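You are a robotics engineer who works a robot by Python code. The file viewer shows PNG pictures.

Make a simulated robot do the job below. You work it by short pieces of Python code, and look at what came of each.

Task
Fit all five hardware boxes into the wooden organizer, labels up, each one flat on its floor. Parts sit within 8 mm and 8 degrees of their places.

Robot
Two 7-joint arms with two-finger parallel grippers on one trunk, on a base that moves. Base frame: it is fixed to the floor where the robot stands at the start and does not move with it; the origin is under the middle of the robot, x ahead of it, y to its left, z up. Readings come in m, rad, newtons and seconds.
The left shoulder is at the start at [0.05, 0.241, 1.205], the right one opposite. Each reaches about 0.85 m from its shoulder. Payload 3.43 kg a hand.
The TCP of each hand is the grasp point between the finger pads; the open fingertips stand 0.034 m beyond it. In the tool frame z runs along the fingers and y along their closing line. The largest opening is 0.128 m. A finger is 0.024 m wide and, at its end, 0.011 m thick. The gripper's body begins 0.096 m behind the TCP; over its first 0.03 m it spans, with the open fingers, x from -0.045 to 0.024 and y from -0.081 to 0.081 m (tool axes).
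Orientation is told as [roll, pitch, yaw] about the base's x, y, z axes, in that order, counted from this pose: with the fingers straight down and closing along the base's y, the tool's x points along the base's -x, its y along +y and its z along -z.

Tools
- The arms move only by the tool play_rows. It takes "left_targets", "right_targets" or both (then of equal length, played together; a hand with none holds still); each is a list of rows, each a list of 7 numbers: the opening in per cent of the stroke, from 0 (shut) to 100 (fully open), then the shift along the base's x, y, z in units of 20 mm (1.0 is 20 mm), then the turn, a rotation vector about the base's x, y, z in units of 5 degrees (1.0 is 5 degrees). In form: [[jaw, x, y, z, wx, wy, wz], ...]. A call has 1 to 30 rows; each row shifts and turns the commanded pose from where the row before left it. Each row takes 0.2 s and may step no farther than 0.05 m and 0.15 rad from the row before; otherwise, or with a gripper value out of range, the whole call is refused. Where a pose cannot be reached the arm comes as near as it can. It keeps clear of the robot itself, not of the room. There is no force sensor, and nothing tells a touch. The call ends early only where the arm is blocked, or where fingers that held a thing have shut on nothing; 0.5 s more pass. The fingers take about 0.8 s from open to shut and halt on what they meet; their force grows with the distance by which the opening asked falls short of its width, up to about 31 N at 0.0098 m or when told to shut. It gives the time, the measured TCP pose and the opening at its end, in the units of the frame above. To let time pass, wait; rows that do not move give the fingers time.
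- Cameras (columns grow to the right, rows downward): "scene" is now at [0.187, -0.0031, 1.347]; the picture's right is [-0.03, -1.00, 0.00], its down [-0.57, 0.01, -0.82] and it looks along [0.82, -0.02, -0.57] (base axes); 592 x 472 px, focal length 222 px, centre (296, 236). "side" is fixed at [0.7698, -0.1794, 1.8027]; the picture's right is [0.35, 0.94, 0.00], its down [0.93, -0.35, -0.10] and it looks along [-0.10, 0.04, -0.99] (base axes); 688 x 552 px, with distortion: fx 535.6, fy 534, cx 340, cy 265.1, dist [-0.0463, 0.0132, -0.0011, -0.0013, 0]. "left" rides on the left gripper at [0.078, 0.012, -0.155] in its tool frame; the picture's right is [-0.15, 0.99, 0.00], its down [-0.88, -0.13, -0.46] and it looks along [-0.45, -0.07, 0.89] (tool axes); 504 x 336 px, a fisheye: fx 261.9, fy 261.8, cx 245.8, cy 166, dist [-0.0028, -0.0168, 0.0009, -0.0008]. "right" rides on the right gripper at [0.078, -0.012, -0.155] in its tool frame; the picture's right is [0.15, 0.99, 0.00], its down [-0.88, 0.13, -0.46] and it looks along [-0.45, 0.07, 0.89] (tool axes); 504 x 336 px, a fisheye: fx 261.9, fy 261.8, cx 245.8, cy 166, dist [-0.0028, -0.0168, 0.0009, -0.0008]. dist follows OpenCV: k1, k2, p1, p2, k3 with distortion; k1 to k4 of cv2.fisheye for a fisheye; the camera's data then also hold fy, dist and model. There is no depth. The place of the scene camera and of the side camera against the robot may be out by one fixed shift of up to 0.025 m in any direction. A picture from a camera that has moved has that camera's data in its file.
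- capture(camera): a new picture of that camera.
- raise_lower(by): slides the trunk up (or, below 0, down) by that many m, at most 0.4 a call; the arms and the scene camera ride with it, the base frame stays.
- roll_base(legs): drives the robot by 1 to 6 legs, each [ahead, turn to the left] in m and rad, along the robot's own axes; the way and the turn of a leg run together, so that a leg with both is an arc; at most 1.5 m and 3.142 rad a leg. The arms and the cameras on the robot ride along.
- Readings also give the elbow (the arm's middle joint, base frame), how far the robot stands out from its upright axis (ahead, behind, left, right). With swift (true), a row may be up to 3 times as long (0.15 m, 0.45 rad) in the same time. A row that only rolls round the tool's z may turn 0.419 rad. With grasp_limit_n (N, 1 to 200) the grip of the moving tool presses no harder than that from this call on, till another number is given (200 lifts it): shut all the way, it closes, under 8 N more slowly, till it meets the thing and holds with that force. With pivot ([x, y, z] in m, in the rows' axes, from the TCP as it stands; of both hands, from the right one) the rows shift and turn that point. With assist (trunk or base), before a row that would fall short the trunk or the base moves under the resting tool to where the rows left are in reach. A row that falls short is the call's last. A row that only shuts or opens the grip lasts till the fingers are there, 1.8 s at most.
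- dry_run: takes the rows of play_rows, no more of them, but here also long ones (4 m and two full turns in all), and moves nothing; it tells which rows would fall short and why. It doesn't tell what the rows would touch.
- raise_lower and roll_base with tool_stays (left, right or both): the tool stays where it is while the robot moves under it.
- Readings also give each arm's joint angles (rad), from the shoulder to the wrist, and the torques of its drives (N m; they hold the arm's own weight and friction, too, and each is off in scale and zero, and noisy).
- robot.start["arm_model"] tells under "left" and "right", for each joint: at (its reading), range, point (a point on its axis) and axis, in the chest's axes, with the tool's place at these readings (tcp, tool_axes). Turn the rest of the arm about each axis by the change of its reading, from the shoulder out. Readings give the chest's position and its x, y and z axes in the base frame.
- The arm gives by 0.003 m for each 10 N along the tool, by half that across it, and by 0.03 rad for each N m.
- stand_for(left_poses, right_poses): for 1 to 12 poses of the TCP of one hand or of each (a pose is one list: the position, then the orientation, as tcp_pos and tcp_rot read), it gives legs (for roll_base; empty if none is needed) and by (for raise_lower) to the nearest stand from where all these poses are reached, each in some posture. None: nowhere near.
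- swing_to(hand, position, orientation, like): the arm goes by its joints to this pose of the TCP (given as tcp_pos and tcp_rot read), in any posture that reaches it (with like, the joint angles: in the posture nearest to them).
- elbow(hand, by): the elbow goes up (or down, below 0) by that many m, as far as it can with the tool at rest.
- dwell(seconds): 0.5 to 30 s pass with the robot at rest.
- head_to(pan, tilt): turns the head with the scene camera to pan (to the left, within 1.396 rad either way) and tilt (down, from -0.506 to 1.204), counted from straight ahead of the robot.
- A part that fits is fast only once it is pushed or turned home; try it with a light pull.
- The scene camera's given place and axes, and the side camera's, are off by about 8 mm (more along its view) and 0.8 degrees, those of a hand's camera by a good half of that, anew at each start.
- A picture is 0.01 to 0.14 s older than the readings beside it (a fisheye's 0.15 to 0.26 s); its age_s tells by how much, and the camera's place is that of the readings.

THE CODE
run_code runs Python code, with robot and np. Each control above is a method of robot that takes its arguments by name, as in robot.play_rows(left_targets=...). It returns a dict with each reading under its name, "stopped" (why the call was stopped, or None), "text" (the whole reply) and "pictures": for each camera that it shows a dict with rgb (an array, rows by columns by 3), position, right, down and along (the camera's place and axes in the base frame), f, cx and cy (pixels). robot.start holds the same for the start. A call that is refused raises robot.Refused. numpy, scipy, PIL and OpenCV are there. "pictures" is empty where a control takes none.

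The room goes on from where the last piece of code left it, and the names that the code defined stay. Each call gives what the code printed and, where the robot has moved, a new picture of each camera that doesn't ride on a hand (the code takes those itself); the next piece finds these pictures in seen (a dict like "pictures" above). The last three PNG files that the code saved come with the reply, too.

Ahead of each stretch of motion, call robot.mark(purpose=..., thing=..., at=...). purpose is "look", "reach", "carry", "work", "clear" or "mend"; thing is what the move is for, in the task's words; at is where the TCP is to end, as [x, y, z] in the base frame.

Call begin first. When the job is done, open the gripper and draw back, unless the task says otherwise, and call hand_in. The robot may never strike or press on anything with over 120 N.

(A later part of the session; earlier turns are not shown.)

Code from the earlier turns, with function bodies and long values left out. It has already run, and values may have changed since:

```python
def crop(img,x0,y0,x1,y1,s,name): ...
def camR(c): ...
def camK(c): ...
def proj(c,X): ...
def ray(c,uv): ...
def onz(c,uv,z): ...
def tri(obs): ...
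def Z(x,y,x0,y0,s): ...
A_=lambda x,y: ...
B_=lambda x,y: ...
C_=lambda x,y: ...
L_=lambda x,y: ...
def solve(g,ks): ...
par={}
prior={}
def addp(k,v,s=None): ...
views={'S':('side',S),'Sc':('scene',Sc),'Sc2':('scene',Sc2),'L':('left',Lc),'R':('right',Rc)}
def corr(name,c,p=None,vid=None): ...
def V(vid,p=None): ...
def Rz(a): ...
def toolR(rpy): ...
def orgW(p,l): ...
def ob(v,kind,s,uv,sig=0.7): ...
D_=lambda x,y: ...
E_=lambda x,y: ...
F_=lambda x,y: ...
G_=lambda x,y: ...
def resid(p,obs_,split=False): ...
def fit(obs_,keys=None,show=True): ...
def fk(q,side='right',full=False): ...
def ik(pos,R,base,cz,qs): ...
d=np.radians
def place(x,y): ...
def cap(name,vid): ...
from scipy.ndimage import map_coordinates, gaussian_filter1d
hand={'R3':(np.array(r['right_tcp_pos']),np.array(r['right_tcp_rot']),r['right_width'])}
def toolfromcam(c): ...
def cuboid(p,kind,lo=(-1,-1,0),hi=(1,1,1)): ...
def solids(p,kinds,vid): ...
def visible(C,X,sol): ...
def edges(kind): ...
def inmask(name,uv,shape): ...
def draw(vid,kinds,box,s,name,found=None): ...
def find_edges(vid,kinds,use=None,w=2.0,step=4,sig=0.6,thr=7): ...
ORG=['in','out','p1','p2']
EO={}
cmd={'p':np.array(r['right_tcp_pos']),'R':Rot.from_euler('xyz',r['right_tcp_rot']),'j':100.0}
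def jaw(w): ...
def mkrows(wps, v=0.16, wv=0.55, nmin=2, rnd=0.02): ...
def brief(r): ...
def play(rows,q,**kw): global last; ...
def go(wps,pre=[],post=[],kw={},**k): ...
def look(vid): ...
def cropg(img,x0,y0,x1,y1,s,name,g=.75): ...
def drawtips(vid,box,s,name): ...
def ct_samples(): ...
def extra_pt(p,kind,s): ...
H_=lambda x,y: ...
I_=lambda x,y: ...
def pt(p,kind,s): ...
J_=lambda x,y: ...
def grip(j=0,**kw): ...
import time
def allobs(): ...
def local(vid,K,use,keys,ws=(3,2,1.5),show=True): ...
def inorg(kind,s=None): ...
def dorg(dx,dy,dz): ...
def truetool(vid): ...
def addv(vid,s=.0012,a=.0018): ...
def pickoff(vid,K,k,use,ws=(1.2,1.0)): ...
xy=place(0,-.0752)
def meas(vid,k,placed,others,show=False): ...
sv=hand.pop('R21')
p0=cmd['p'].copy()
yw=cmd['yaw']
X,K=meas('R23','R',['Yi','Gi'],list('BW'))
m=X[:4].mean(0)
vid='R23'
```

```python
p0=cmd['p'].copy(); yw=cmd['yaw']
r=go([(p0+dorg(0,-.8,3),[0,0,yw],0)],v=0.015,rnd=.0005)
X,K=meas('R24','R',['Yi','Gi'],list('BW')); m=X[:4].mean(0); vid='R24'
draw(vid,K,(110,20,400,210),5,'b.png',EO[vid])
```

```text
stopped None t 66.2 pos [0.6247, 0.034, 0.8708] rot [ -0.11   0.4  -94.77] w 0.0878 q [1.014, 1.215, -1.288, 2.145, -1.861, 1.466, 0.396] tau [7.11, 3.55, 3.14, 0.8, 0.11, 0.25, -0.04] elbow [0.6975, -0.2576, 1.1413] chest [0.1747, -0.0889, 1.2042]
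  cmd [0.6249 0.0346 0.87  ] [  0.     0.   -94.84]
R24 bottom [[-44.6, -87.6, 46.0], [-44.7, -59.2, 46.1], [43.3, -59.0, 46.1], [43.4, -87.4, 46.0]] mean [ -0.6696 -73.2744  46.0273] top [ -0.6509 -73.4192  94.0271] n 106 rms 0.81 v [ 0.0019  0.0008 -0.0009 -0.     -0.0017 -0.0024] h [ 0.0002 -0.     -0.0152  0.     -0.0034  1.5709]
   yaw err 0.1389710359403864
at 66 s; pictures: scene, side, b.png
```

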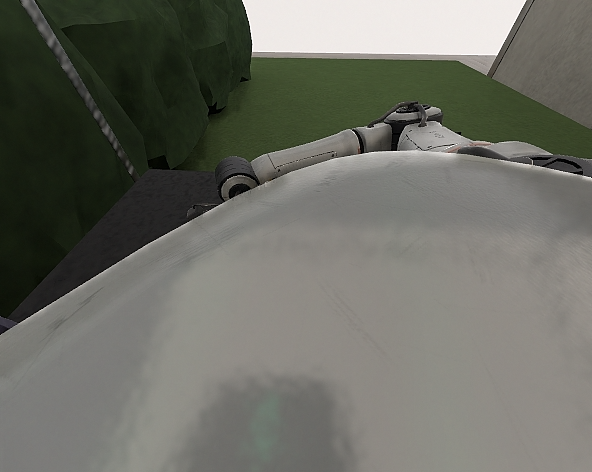

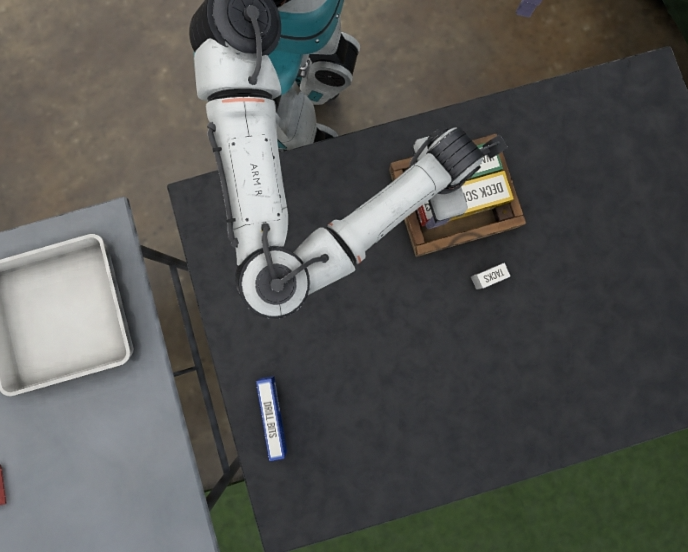

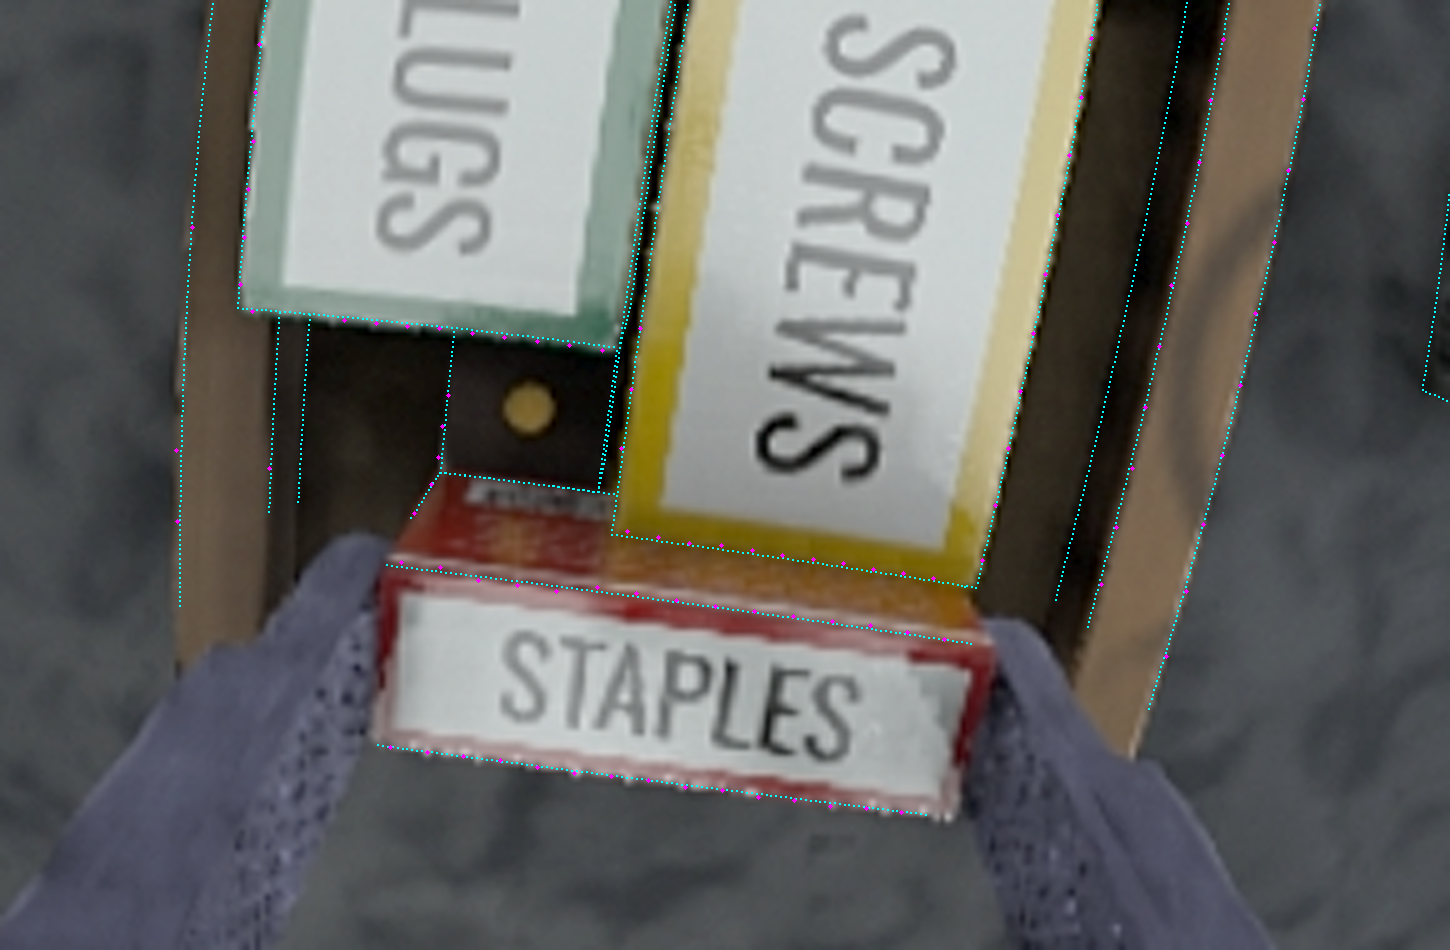

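```python
p0=cmd['p'].copy(); yw=cmd['yaw']
r=go([(p0+dorg(0.3,-1.8,0),[0,0,yw],0)],v=0.015,rnd=.0005)
X,K=meas('R25','R',['Yi','Gi'],list('BW')); m=X[:4].mean(0); vid='R25'
if -76.2<m[1]<-74.2:
    robot.mark(purpose="carry",thing="staples box",at=[float(xy[0]),float(xy[1]),0.848])
    r=go([(cmd['p']+dorg(0,0,-6),[0,0,yw],0)],v=0.02)
    X,K=meas('R26','R',['Yi','Gi'],list('BW')); m=X[:4].mean(0); vid='R26'
    if m[2]<42.5:
        r=go([(cmd['p']+dorg(np.clip(-m[0]*.7,-2,2),np.clip((-75.4-m[1])*.7,-1,1),22.8-m[2]),[0,0,yw],0)],v=0.03)
        X,K=meas('R27','R',['Yi','Gi'],list('BW')); vid='R27'
draw(vid,K,(110,20,400,210),5,'b.png',EO[vid])
```

```text
stopped None t 67.0 pos [0.6251, 0.0309, 0.8695] rot [  0.06   0.06 -94.77] w 0.0878 q [1.011, 1.216, -1.29, 2.149, -1.864, 1.466, 0.396] tau [7.7, 4.27, 3.65, 1.25, 0.05, -0.05, -0.07] elbow [0.6964, -0.2609, 1.1431] chest [0.1748, -0.0889, 1.2043]
  cmd [0.625  0.0328 0.87  ] [  0.     0.   -94.84]
R25 bottom [[-44.1, -91.7, 44.5], [-44.2, -63.3, 44.5], [43.8, -62.7, 44.5], [43.9, -91.1, 44.5]] mean [ -0.1554 -77.2028  44.5071] top [ -0.1754 -77.1377  92.5071] n 120 rms 0.78 v [-0.0001  0.0011 -0.0018  0.0005 -0.0014 -0.0017] h [ 0.0002 -0.0001 -0.0152  0.0001 -0.0022  1.5723]
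   yaw err 0.3367376647573366
at 67 s; pictures: scene, side, b.png
```

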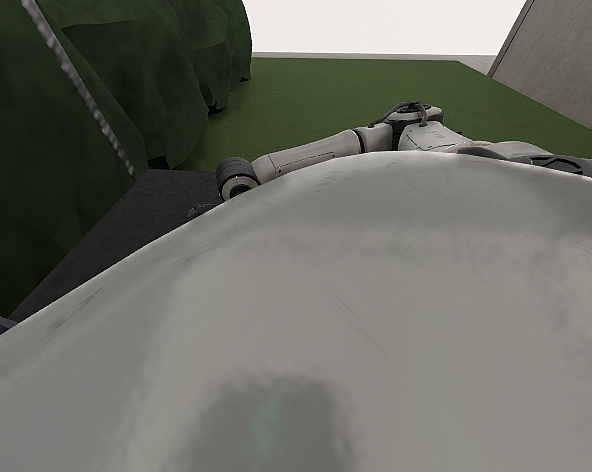

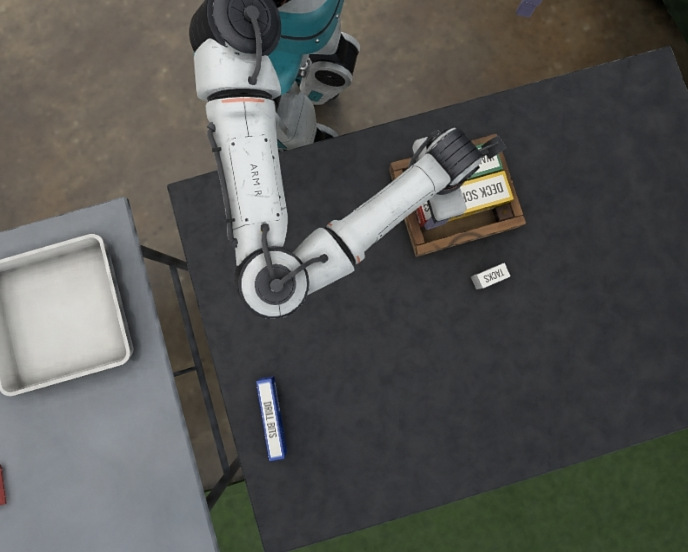

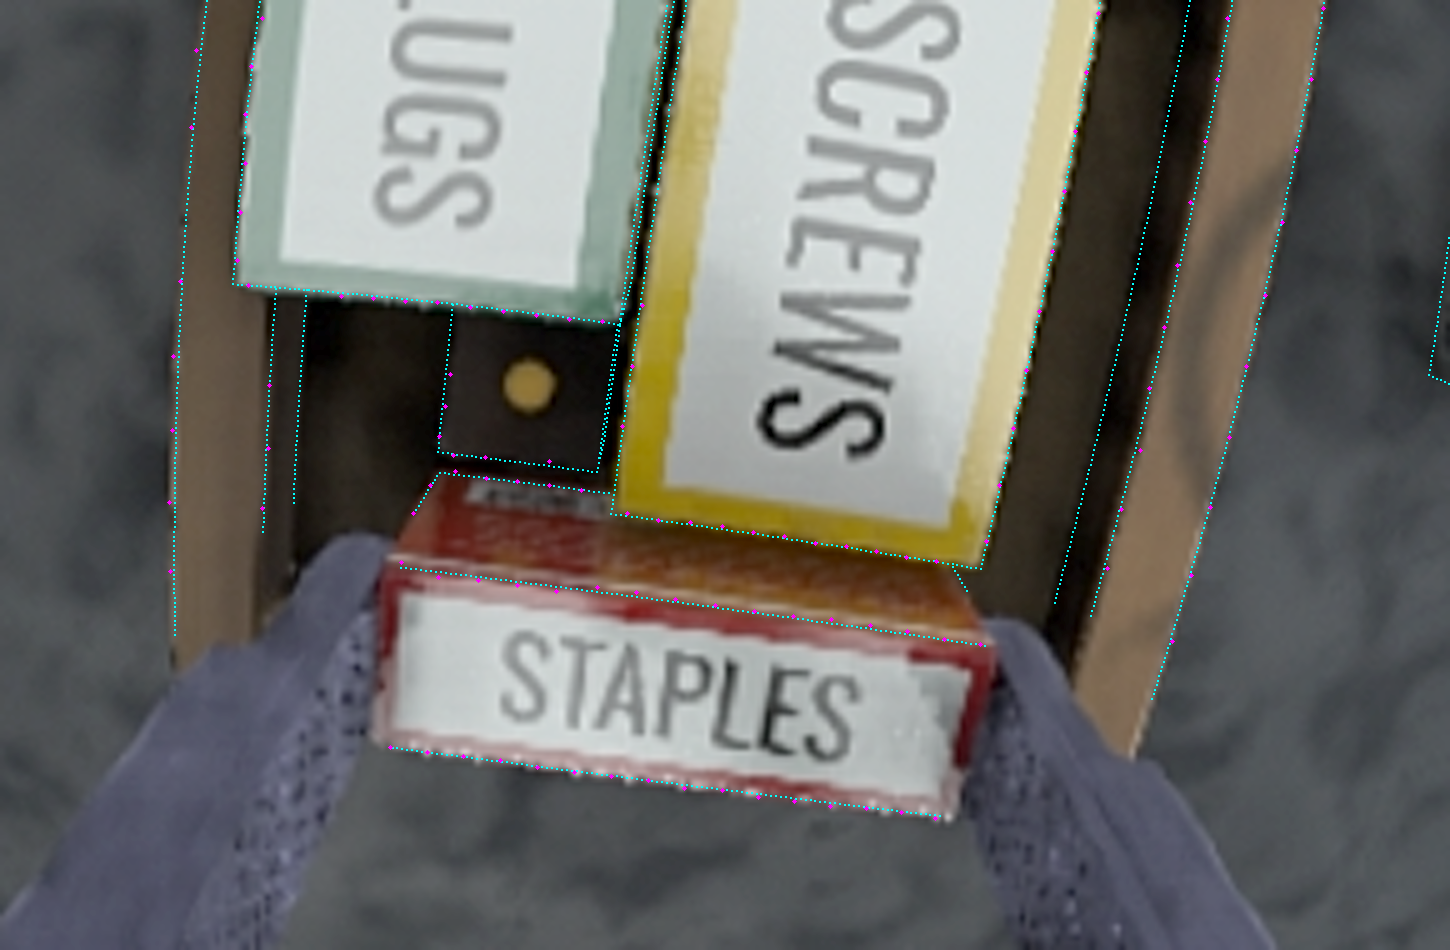

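```python
p0=cmd['p'].copy(); yw=cmd['yaw']-d(.15)
r=go([(p0+dorg(0,2.0,-.6),[0,0,yw],0),(p0+dorg(0,2.1,-5),[0,0,yw],0)],v=0.008,rnd=.0003)
X,K=meas('R26','R',['Yi','Gi'],list('BW')); m=X[:4].mean(0); vid='R26'
if m[2]<42.5:
    robot.mark(purpose="carry",thing="staples box",at=[float(xy[0]),float(xy[1]),0.848])
    r=go([(cmd['p']+dorg(np.clip(-m[0]*.7,-2,2),np.clip((-75.6-m[1])*.7,-1,1),22.8-m[2]),[0,0,yw],0)],v=0.03)
    X,K=meas('R27','R',['Yi','Gi'],list('BW')); vid='R27'
draw(vid,K,(110,20,400,210),5,'b.png',EO[vid])
```

```text
stopped None t 68.5 pos [0.6243, 0.032, 0.8621] rot [  0.06   0.06 -94.77] w 0.0878 q [1.002, 1.208, -1.295, 2.138, -1.874, 1.457, 0.396] tau [7.52, 4.46, 3.93, 0.9, 0.05, -0.06, -0.02] elbow [0.6997, -0.2565, 1.1437] chest [0.1748, -0.0889, 1.2043]
  cmd [0.6252 0.0349 0.865 ] [  0.     0.   -94.99]
R26 bottom [[-44.8, -89.8, 39.7], [-45.0, -61.4, 39.6], [43.0, -60.8, 39.7], [43.2, -89.2, 39.8]] mean [ -0.9068 -75.3042  39.7123] top [ -0.9608 -75.229   87.7122] n 118 rms 0.81 v [-0.0004  0.0005 -0.0014  0.0002 -0.0017 -0.0006] h [ 0.0003 -0.0001 -0.0152  0.0002 -0.0028  1.5714]
   yaw err 0.3383834946405173
stopped None t 69.9 pos [0.6259, 0.0314, 0.8474] rot [  0.06   0.06 -94.77] w 0.0878 q [0.97, 1.197, -1.312, 2.115, -1.911, 1.422, 0.391] tau [7.63, 4.44, 3.73, 1.19, 0.07, -0.05, -0.01] elbow [0.699, -0.2537, 1.1349] chest [0.1748, -0.0889, 1.2043]
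  cmd [0.6258 0.0347 0.8481] [  0.     0.   -94.99]
R27 bottom [[-43.7, -90.3, 22.7], [-43.7, -61.9, 22.9], [44.3, -61.7, 22.9], [44.3, -90.1, 22.7]] mean [  0.3193 -75.9859  22.7838] top [  0.3178 -76.227   70.7832] n 122 rms 0.69 v [ 0.0004 -0.0006  0.     -0.0002 -0.0012 -0.0017] h [ 0.0009  0.     -0.0157  0.0006  0.0032  1.5688]
   yaw err 0.10855310644598859
at 70 s; pictures: scene, side, b.png
```

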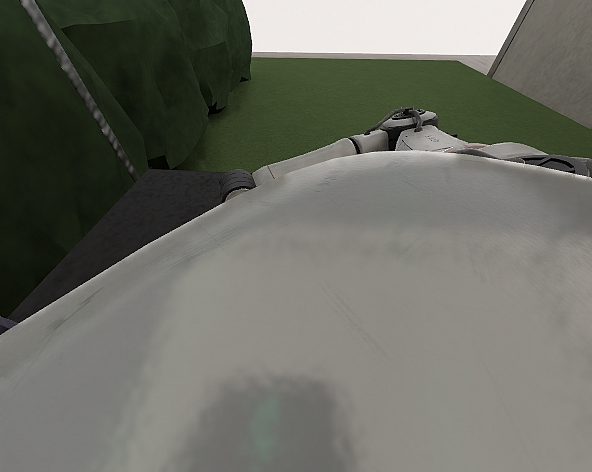

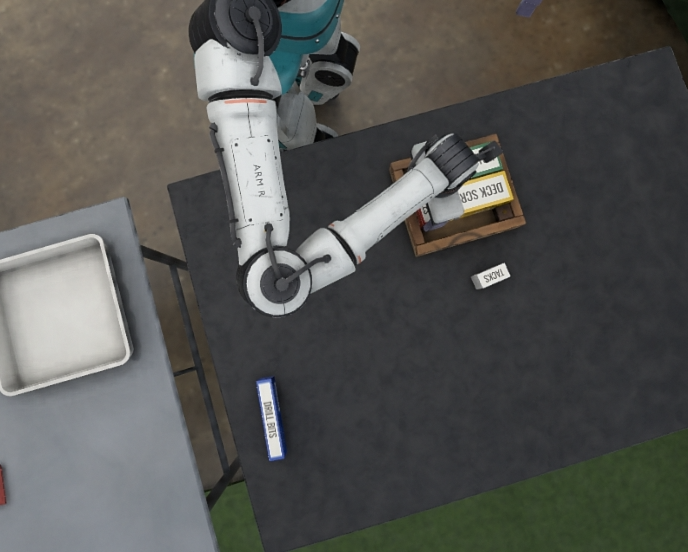

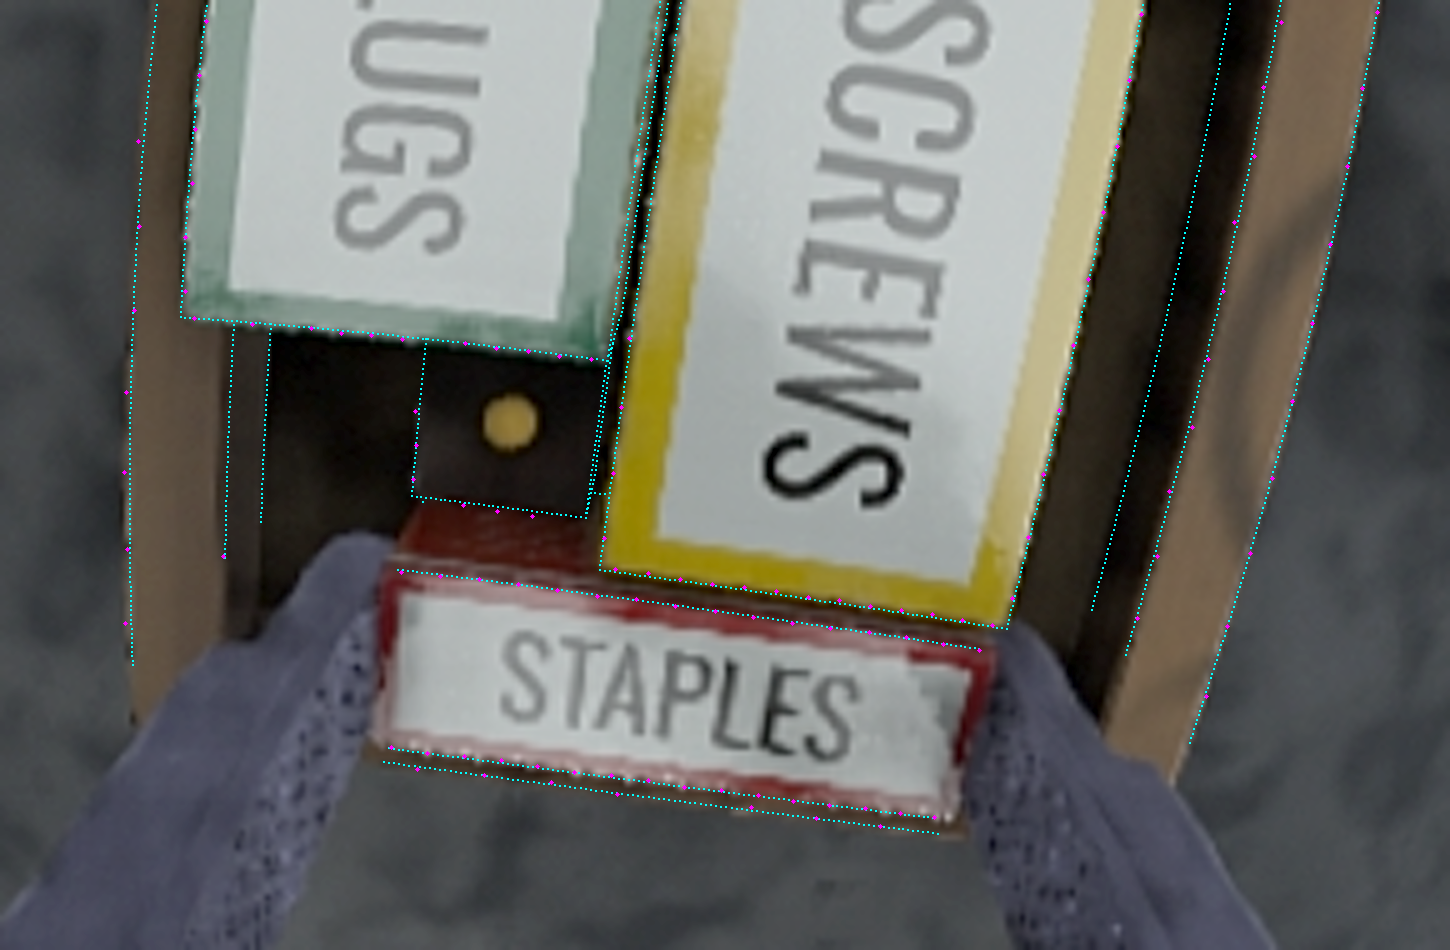

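```python
X=pt(par,'hR:R27',[(0,0,0)])[0]; addp('pRi',[X[0],X[1],par['org'][2]],[.005,.005,.03])
p0=cmd['p'].copy(); y0=cmd['yaw']; pW=par['pW']; yW=pW[2]-np.pi
up=[(p0+[0,0,.045],[0,0,y0],jaw(.104))]
robot.mark(purpose="clear",thing="staples box",at=[float(v) for v in up[0][0]])
cmd['j']=jaw(.104); go(up,pre=[[jaw(.104),0,0,0,0,0,0]],v=.1)
time.sleep(.3); look('R28')
gW=pW[:2]+0.0147*np.array([np.cos(pW[2]),np.sin(pW[2])])
robot.mark(purpose="reach",thing="tacks box",at=[float(gW[0]),float(gW[1]),0.825])
off=np.array([-.0005,.002])
go([([gW[0]-.012,gW[1]-.004,0.895],[0,0,yW],jaw(.06)),([*(gW+off),0.866],[0,0,yW],jaw(.056))],v=.15,wv=.65)
time.sleep(.3); look('R29')
K=ORG+['Yi','Gi','Ri']+list('BW')
local('R28',K,ORG+['Yi','Gi'],['v_R28'],ws=(3,2),show=False)
local('R28',K,ORG+['Yi','Gi','Ri'],['v_R28','pRi','pYi','pGi'],ws=(1.3,1.1))
for k in('Yi','Gi','Ri'): print(k,np.round(inorg(k)[4:,:2],1).tolist())
local('R29',K,ORG+['Yi','W'],['v_R29'],ws=(3,2),show=False)
T,e,dy=pickoff('R29',K,'W',ORG+['W','Yi'],ws=(2,1.3))
draw('R28',K,(130,0,400,200),5,'a.png',EO['R28']); draw('R29',K,(0,0,400,260),4,'b.png',EO['R29'])
```

```text
stopped None t 71.6 pos [0.6258, 0.0323, 0.893] rot [  0.06   0.06 -94.77] w 0.1038 q [1.044, 1.227, -1.248, 2.169, -1.812, 1.522, 0.396] tau [7.45, 3.34, 3.51, 0.29, 0.14, 0.07, -0.01] elbow [0.6991, -0.2575, 1.1475] chest [0.1746, -0.0889, 1.2043]
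  cmd [0.6258 0.0347 0.8931] [  0.     0.   -94.99]
stopped None t 73.9 pos [0.8038, 0.121, 0.8674] rot [  0.11   0.   -88.52] w 0.0558 q [1.166, 0.904, -1.253, 1.265, -1.805, 1.491, -0.304] tau [11.29, 3.77, 3.66, 0.81, -0.01, -0.1, 0.07] elbow [0.7016, -0.1632, 1.1311] chest [0.1767, -0.089, 1.206]
  cmd [0.8045 0.1232 0.866 ] [  0.     0.   -88.52]
v_R28 [-0.0002  0.0013 -0.0016  0.0002  0.     -0.0008] +- [0.0005 0.0005 0.0003 0.0016 0.0016 0.0015]
pRi [ 0.6267  0.0323 -0.089 ] +- [0.0003 0.0002 0.0045]
pYi [ 0.65    0.1221 -1.6612] +- [0.0002 0.0003 0.0044]
pGi [0.5903 0.141  1.4781] +- [0.0004 0.0003 0.0073]
rms 0.634434586689125
Yi [[-13.7, 91.0], [44.7, 91.0], [44.7, -57.5], [-13.7, -57.5]]
Gi [[-16.5, -28.9], [-75.0, -28.7], [-74.8, 89.3], [-16.3, 89.1]]
Ri [[-43.6, -89.0], [-43.6, -60.6], [44.4, -60.5], [44.4, -88.9]]
v_R29 [-0.0003  0.0005  0.0014  0.001  -0.0005 -0.0015] +- [0.0003 0.0004 0.0004 0.0015 0.0014 0.0012]
pW [0.8052 0.1062 1.5988] +- [0.0003 0.0003 0.007 ]
rms 0.6889109643282882
tool [0.804  0.1204 0.8667] offset [ 0.0012 -0.0142] 0.2359170212405056
at 74 s; pictures: scene, side, a.png, b.png
```

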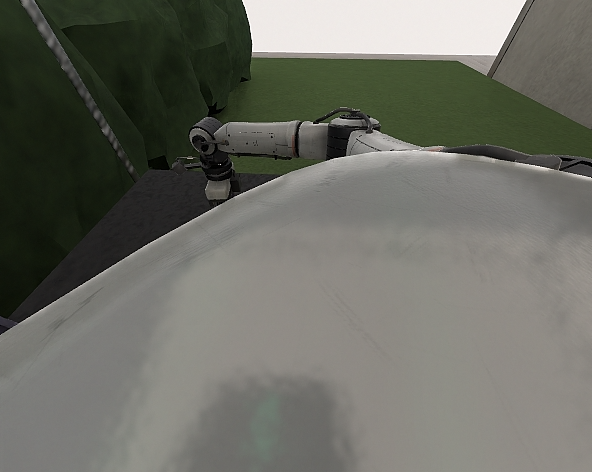

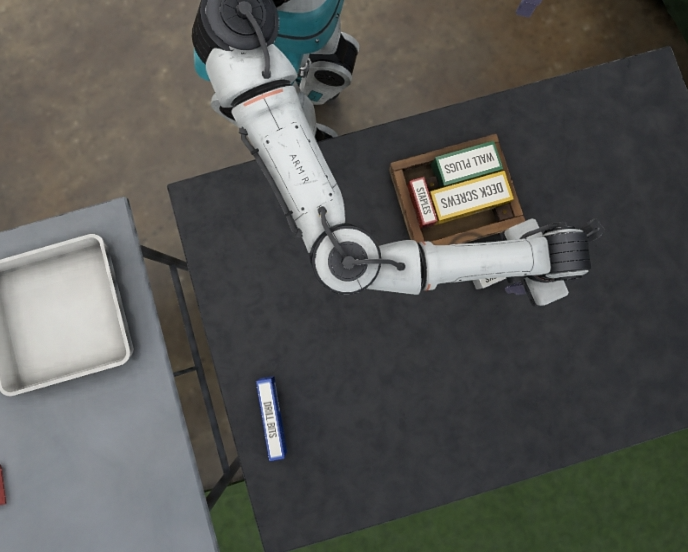

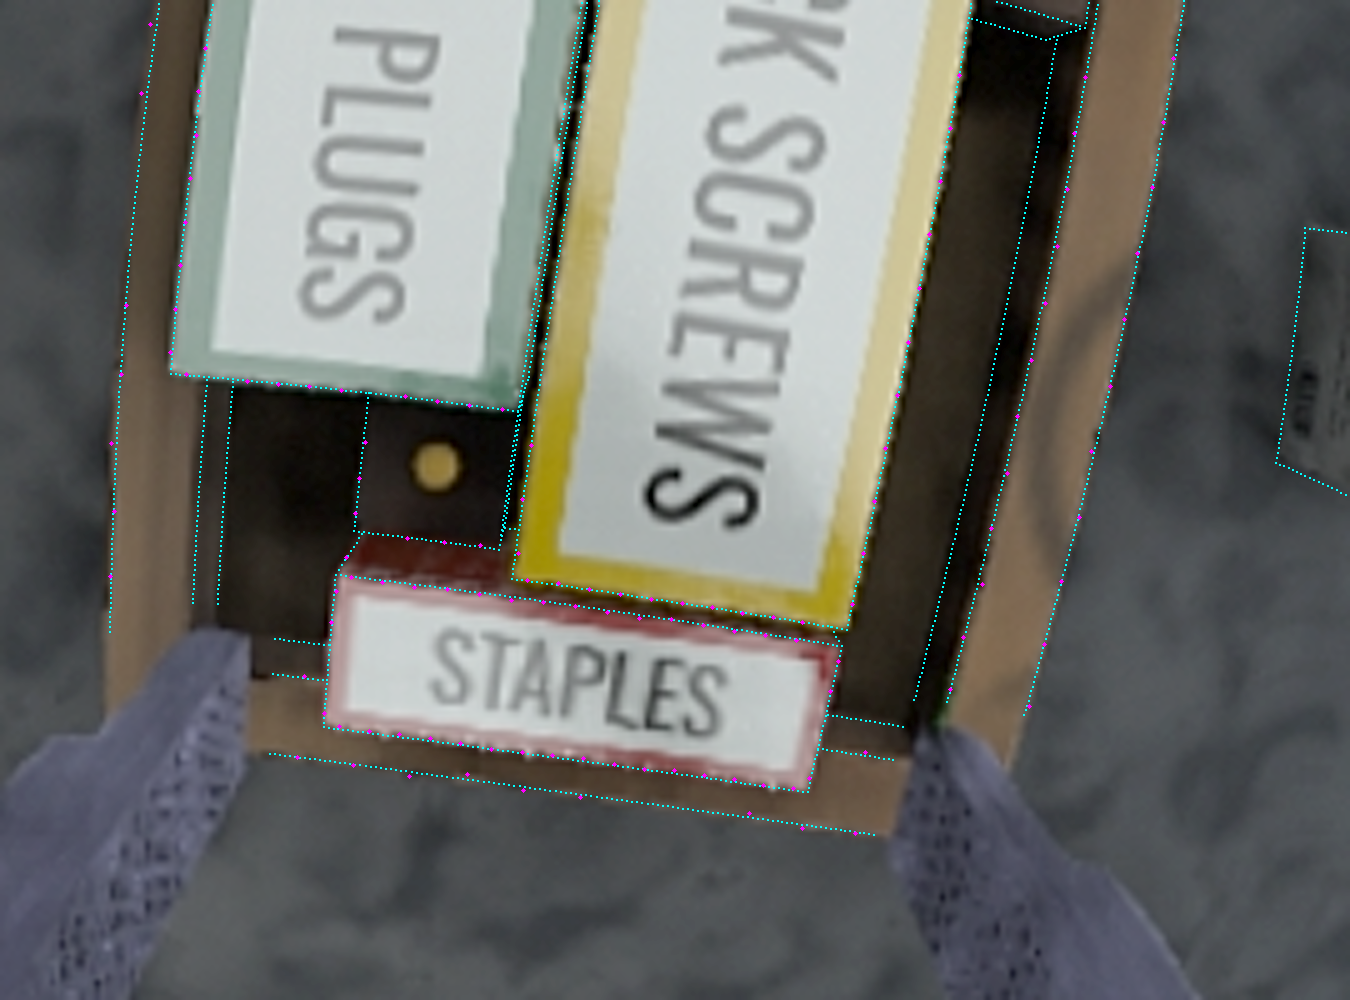

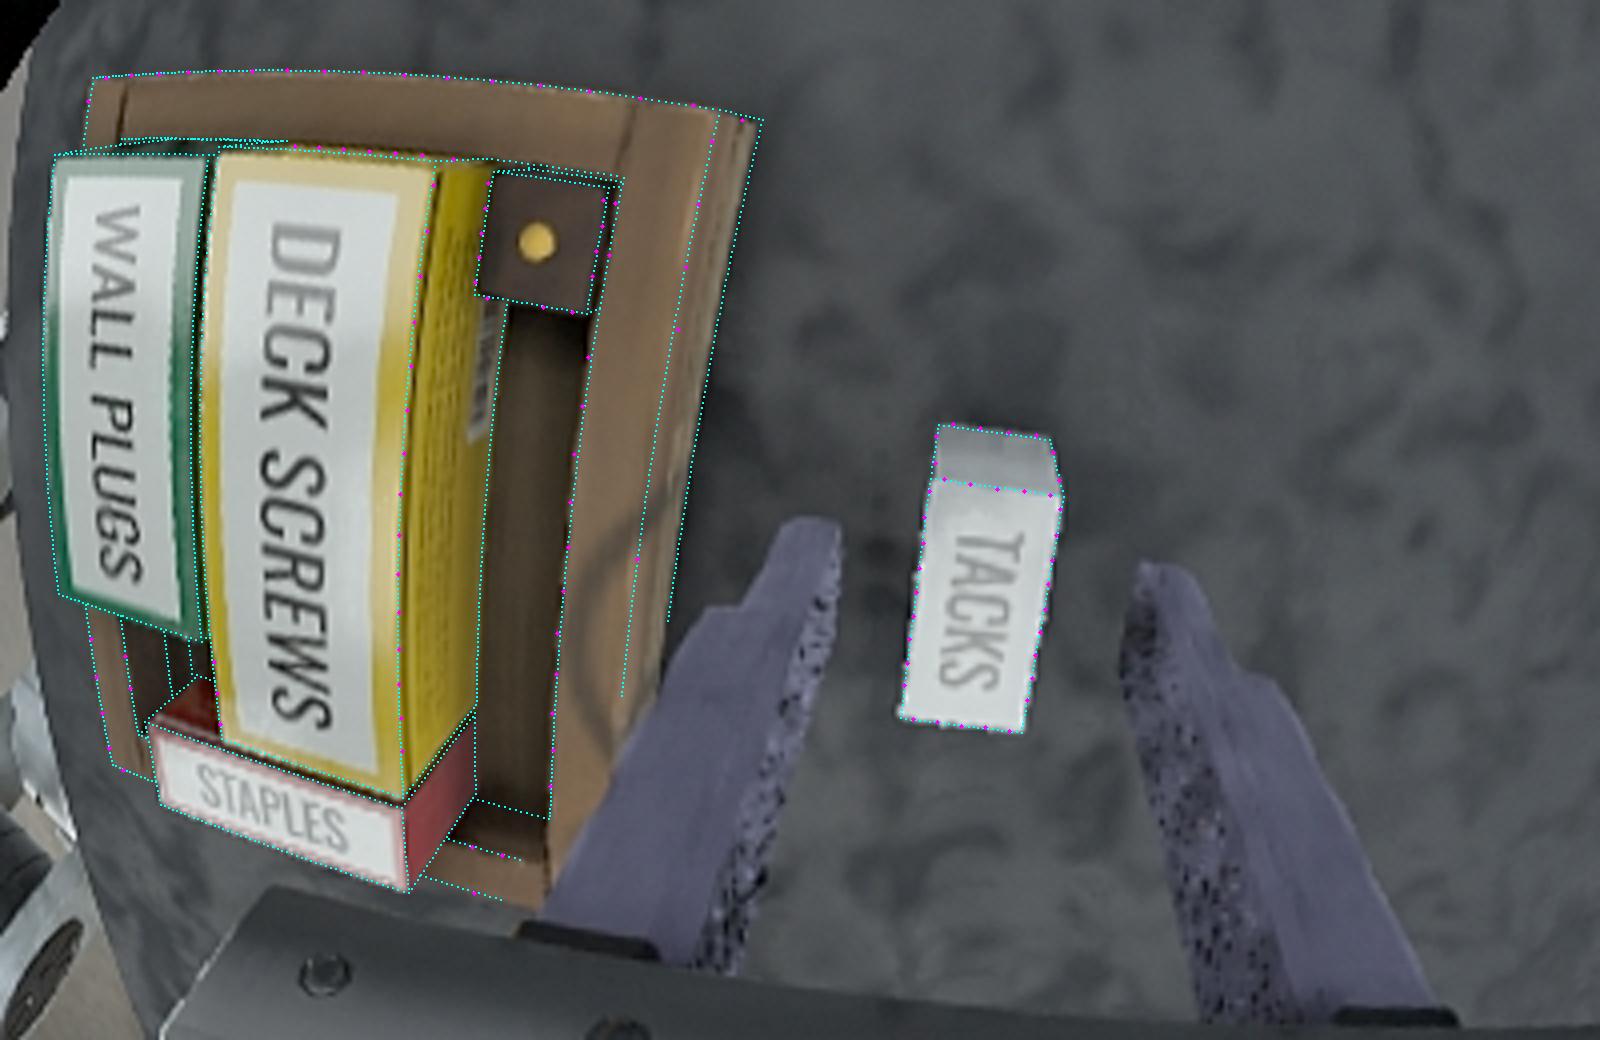

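```python
p0=cmd['p'].copy(); yw=cmd['yaw']+dy; dz=0.8248-T[2]; e2=np.array([.0005,.0005])
r=go([(p0+[*e2,dz],[0,0,yw],jaw(.056))],v=0.06,rnd=.004)
if abs(r['right_tcp_pos'][2]-cmd['p'][2])<0.005: grip(0)
time.sleep(.3); look('R30'); addp('hW',[.015,0,-.016,0,0,0],[.003,.0004,.0015,.004,.005,.008])
K=ORG+['Yi','Gi','Ri','B','hW:R30']
local('R30',K,ORG+['Yi'],['v_R30'],ws=(3,2),show=False); T,R=truetool('R30'); print(T)
prior['hW'][0][2]=par['hW'][2]=par['zt'][0]+.048-T[2]; prior['hW'][1][2]=.0006
local('R30',K,ORG+['Yi','hW:R30'],['v_R30','hW'],ws=(2.5,1.5))
draw('R30',K,(0,0,400,260),4,'b.png',EO['R30'])
```

```text
stopped None t 75.1 pos [0.8033, 0.1211, 0.824] rot [  0.11   0.   -88.06] w 0.0558 q [1.103, 0.871, -1.271, 1.203, -1.827, 1.403, -0.333] tau [11.48, 3.5, 3.6, 0.99, 0.02, -0.07, 0.06] elbow [0.6972, -0.1544, 1.1107] chest [0.1768, -0.0889, 1.206]
  cmd [0.805  0.1237 0.8241] [  0.     0.   -88.28]
stopped None t 76.5 pos [0.8035, 0.1214, 0.824] rot [  0.23   0.   -87.95] w 0.0272 q [1.103, 0.869, -1.271, 1.201, -1.827, 1.403, -0.333] tau [11.77, 3.38, 3.52, 0.2, 0.12, -0.03, -0.03] elbow [0.6972, -0.1544, 1.1107] chest [0.1767, -0.0889, 1.206]
  cmd [0.805  0.1237 0.8241] [  0.     0.   -88.28]
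[0.8058 0.1214 0.8248]
v_R30 [ 0.0003  0.0003  0.0015  0.0014 -0.0031  0.0009] +- [0.0003 0.0003 0.0005 0.0016 0.0016 0.0011]
hW [ 0.0161  0.0001 -0.0156  0.0003  0.0038 -0.0009] +- [0.0003 0.0003 0.0005 0.0039 0.0044 0.0067]
rms 1.1566349337681476
at 77 s; pictures: scene, side, b.png
```

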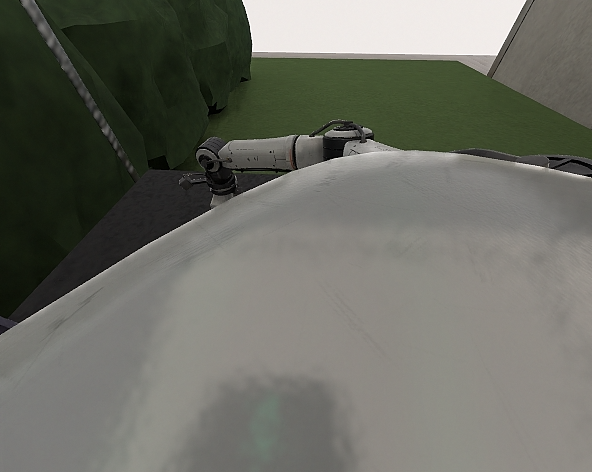

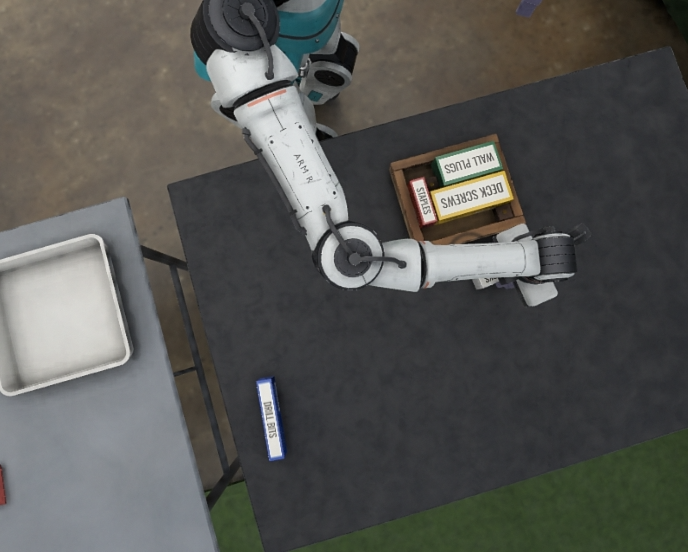

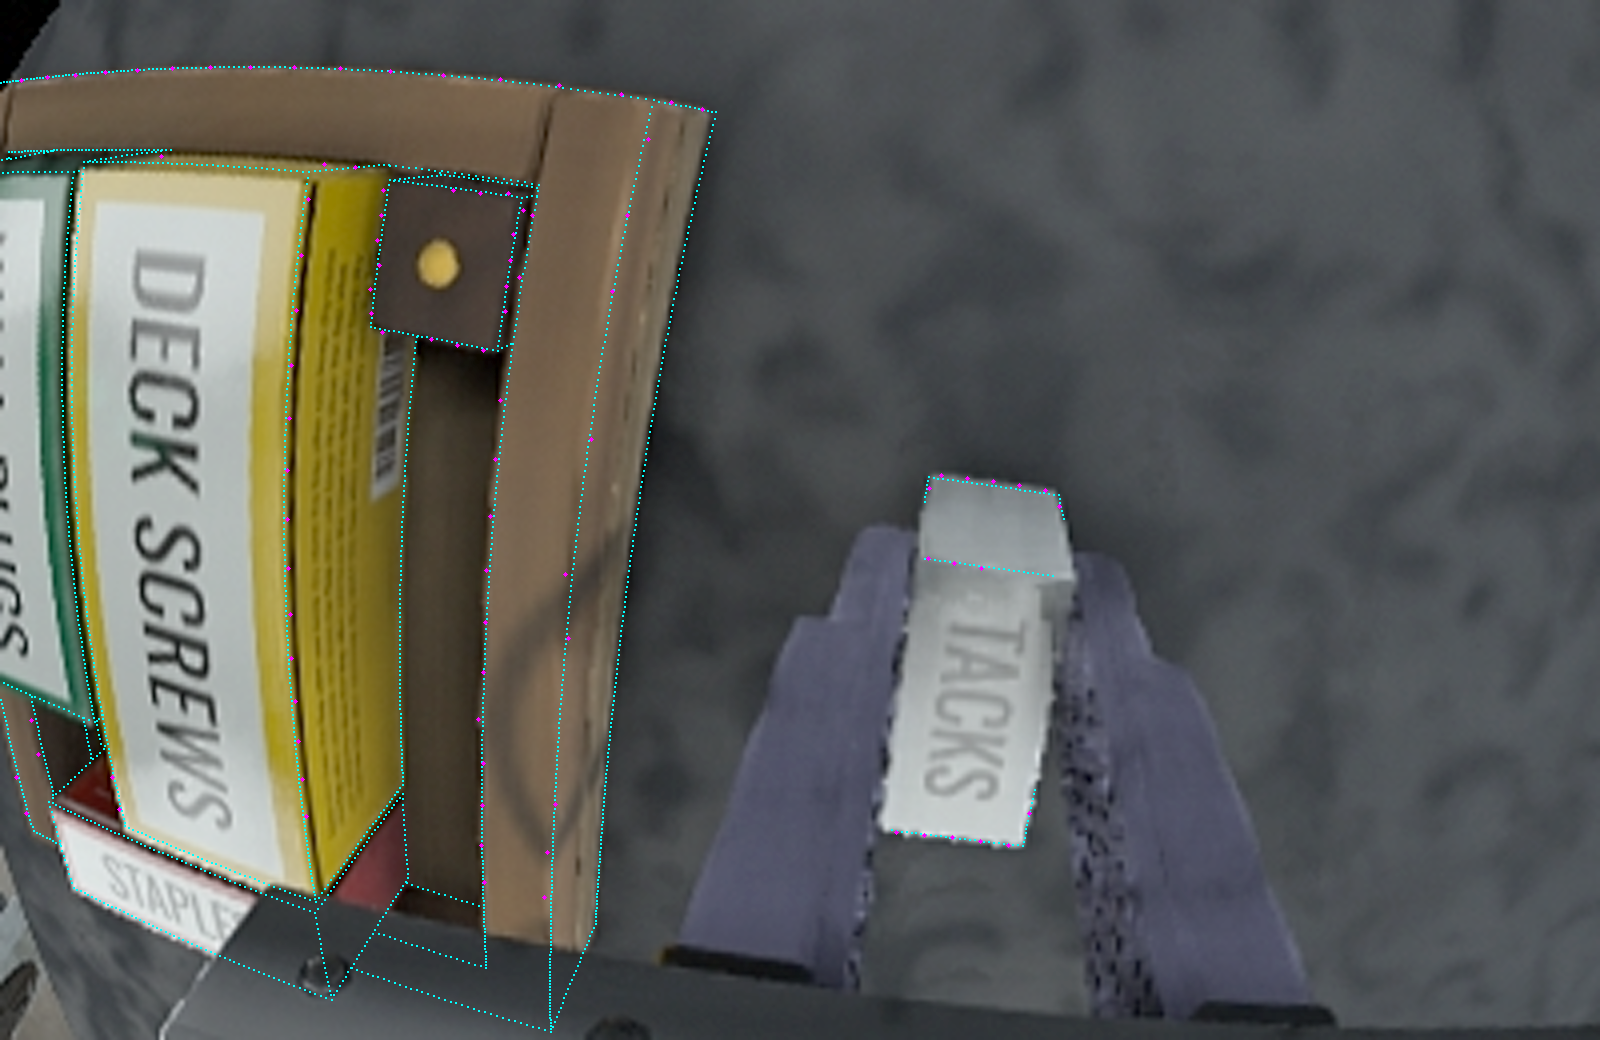

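```python
def solids(p,kinds,vid):
    out=[cuboid(p,k) for k in kinds if k not in('in','out')]
    a,b,t,H,F=p['orgd']; u=a/(a+2*t); v=b/(b+2*t)
    out+=[cuboid(p,'outF'),cuboid(p,'out',(-1,-1,0),(-u,1,1)),cuboid(p,'out',(u,-1,0),(1,1,1)),cuboid(p,'out',(-1,-1,0),(1,-v,1)),cuboid(p,'out',(-1,v,0),(1,1,1))]
    if vid in hand:
        T,R=truetool(vid); w=hand[vid][2]/2
        for s in(1,-1): out.append((T+R@[-.016,s*(w+.0015),-.1],np.array([R@[.032,0,0],R@[0,s*.0185,0],R@[0,0,.137]])))
    return out
oy=par['org'][2]; yw=oy-np.pi/2
def tcp_for(x,y,zb,k):
    h=par['h'+k]; return np.r_[place((x-0.9)/1000-h[1],(y+2.8)/1000+h[0]),par['zt'][0]+zb/1000+.048-h[2]]
robot.mark(purpose="carry",thing="tacks box",at=[float(v) for v in tcp_for(-60.3,-59.9,23.2,'W')])
p0=cmd['p'].copy(); y0=cmd['yaw']
r=go([(p0+[0,0,.1],[0,0,y0],0),(tcp_for(-66,-65,100,'W'),[0,0,yw],0),(tcp_for(-66,-65,80,'W'),[0,0,yw],0)],v=0.14,wv=.6,rnd=.012)
X,K=meas('R31','W',['Yi','Gi','Ri'],['B']); m=X[:4].mean(0); vid='R31'
draw(vid,K,(150,0,450,240),5,'b.png',EO[vid])
```

```text
stopped None t 79.9 pos [0.5608, 0.0633, 0.9027] rot [  0.    -0.29 -95.11] w 0.0272 q [1.1, 1.026, -1.283, 2.232, -1.829, 1.625, 0.646] tau [8.04, 2.37, 3.34, 0.91, 0.0, -0.08, 0.05] elbow [0.7038, -0.2002, 1.1299] chest [0.1758, -0.0901, 1.2046]
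  cmd [0.5621 0.0669 0.9043] [  0.     0.   -95.19]
R31 bottom [[-81.4, -37.7, 80.9], [-53.0, -37.8, 80.9], [-53.1, -96.1, 81.2], [-81.5, -96.0, 81.1]] mean [-67.2249 -66.8963  81.0106] top [-67.2899 -66.6896 129.0101] n 88 rms 0.73 v [ 0.     -0.0002  0.0019 -0.002  -0.0017 -0.002 ] h [ 0.0159  0.0001 -0.0158 -0.0006  0.001   0.0015]
   yaw err -0.05479880617983213
at 80 s; pictures: scene, side, b.png
```

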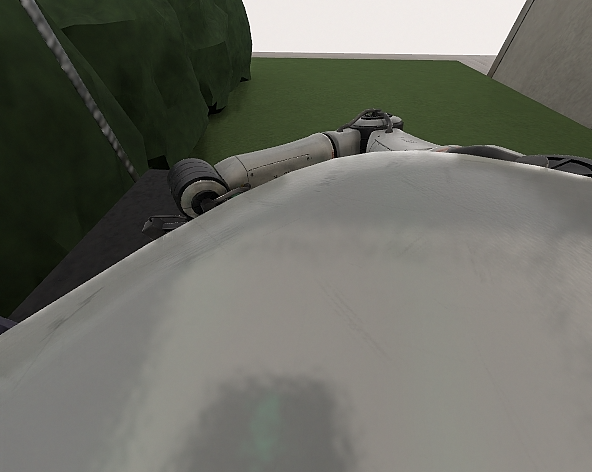

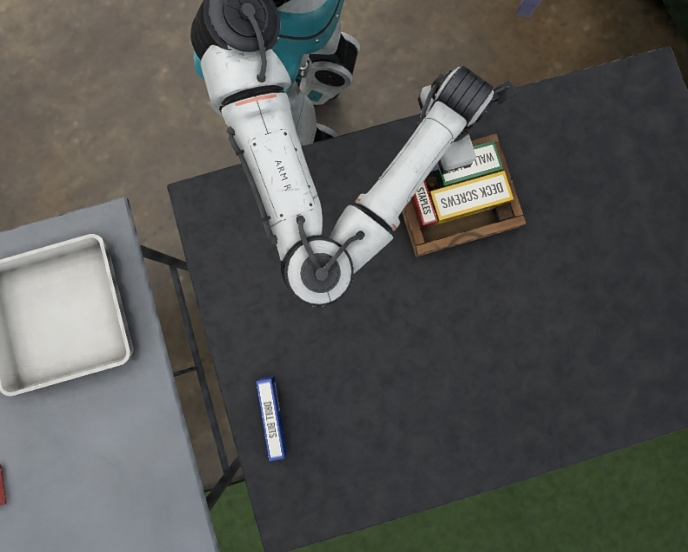

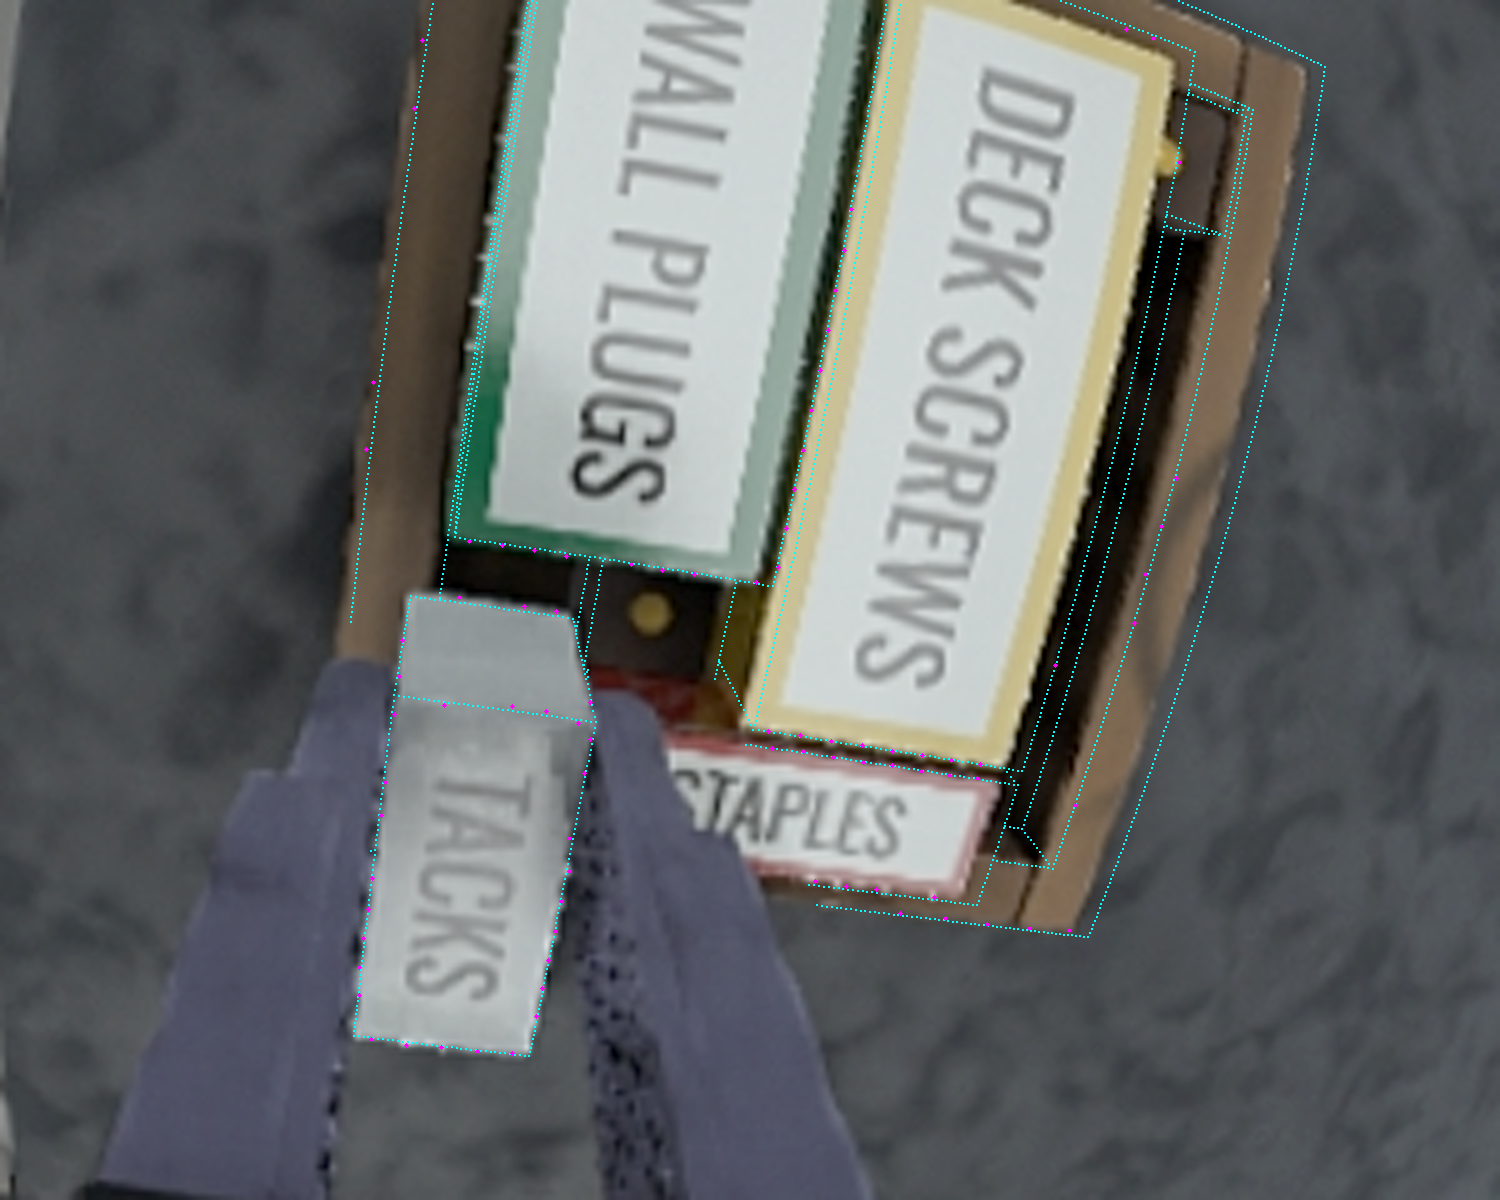

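```python
from scipy.ndimage import gaussian_filter
def coarse(vid,K,use,rg=6):
    nm,c0=views[vid]; par['v_'+vid][:]=0; c=V(vid); img=np.sqrt(c0['rgb'].astype(float)); sol=solids(par,K,vid)
    gx=np.stack([gaussian_filter(img[...,i],.8,order=(0,1)) for i in range(3)],-1); gy=np.stack([gaussian_filter(img[...,i],.8,order=(1,0)) for i in range(3)],-1)
    A,B,C=(gx*gx).sum(-1),(gx*gy).sum(-1),(gy*gy).sum(-1); Xs=[];Ns=[]
    for k in use:
        for ty,a,b in edges(k):
            if ty!='t': continue
            a=np.array(a,float);b=np.array(b,float); L=np.linalg.norm(np.diff(pt(par,k,[a,b]),axis=0)); n=int(L/.004)
            ss=a+(b-a)*((np.arange(n)+.5)/n)[:,None]; X=pt(par,k,ss); uv=proj(c,X); tg=proj(c,pt(par,k,ss+(b-a)*1e-3))-uv; tg/=np.linalg.norm(tg,axis=1)[:,None]
            ok=visible(c['position'],X,sol)&inmask(nm,uv,img.shape); Xs.append(X[ok]); Ns.append(np.c_[-tg[:,1],tg[:,0]][ok])
    X=np.concatenate(Xs); N=np.concatenate(Ns); best=[]
    for dz in np.arange(-4,4.1,1.):
        for dx in np.arange(-rg,rg+.1,.75):
            for dy in np.arange(-rg,rg+.1,.75):
                uv=proj(c,X-np.array([dx,dy,dz])/1000)[:,::-1].T
                f=lambda M:map_coordinates(M,uv,order=1)
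                g=np.maximum(f(A)*N[:,0]**2+2*f(B)*N[:,0]*N[:,1]+f(C)*N[:,1]**2,0)**.25
                best.append((g.mean(),dx,dy,dz))
    b=max(best); par['v_'+vid][:3]=np.array(b[1:])/1000; return b
def meas(vid,k,placed,others,show=False):
    time.sleep(0.35); look(vid); prior['v_'+vid][1][:3]=.002; h='h%s:%s'%(k,vid); K=ORG+placed+others+[h]
    coarse(vid,K,ORG+placed)
    local(vid,K,ORG+placed+[h],['v_'+vid,'h'+k],ws=(1.5,1.2),show=show)
    X=inorg(h); print(vid,'bottom',np.round(X[:4],1).tolist(),'mean',X[:4].mean(0),'top',X[4:].mean(0),'n',sum(len(o[2]) for o in EO[vid]),'rms',np.sqrt(np.mean(resid(par,EO[vid])**2)).round(2),'v',par['v_'+vid],'h',par['h'+k])
    e=X[3]-X[0]; print('   yaw err',(np.degrees(np.arctan2(e[1],e[0]))+45)%90-45)
    return X,K
X,K=meas('R31','W',['Yi','Gi','Ri'],['B']); m=X[:4].mean(0); vid='R31'
draw(vid,K,(150,0,450,240),4,'b.png',EO[vid])
views['S4']=('side',seen['side']); draw('S4',ORG+['Yi','Gi','Ri'],(375,120,540,270),6,'a.png')
```

```text
R31 bottom [[-79.4, -36.5, 84.7], [-51.0, -36.6, 84.7], [-51.0, -94.9, 84.9], [-79.4, -94.8, 84.9]] mean [-65.2286 -65.7065  84.7997] top [-65.308  -65.5653 132.7994] n 137 rms 0.69 v [ 0.002   0.0006  0.0059 -0.0002 -0.0022 -0.0017] h [ 0.016   0.0001 -0.0159 -0.0006  0.0005  0.0016]
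   yaw err -0.03102079982046746
at 80 s; pictures: b.png, a.png
```

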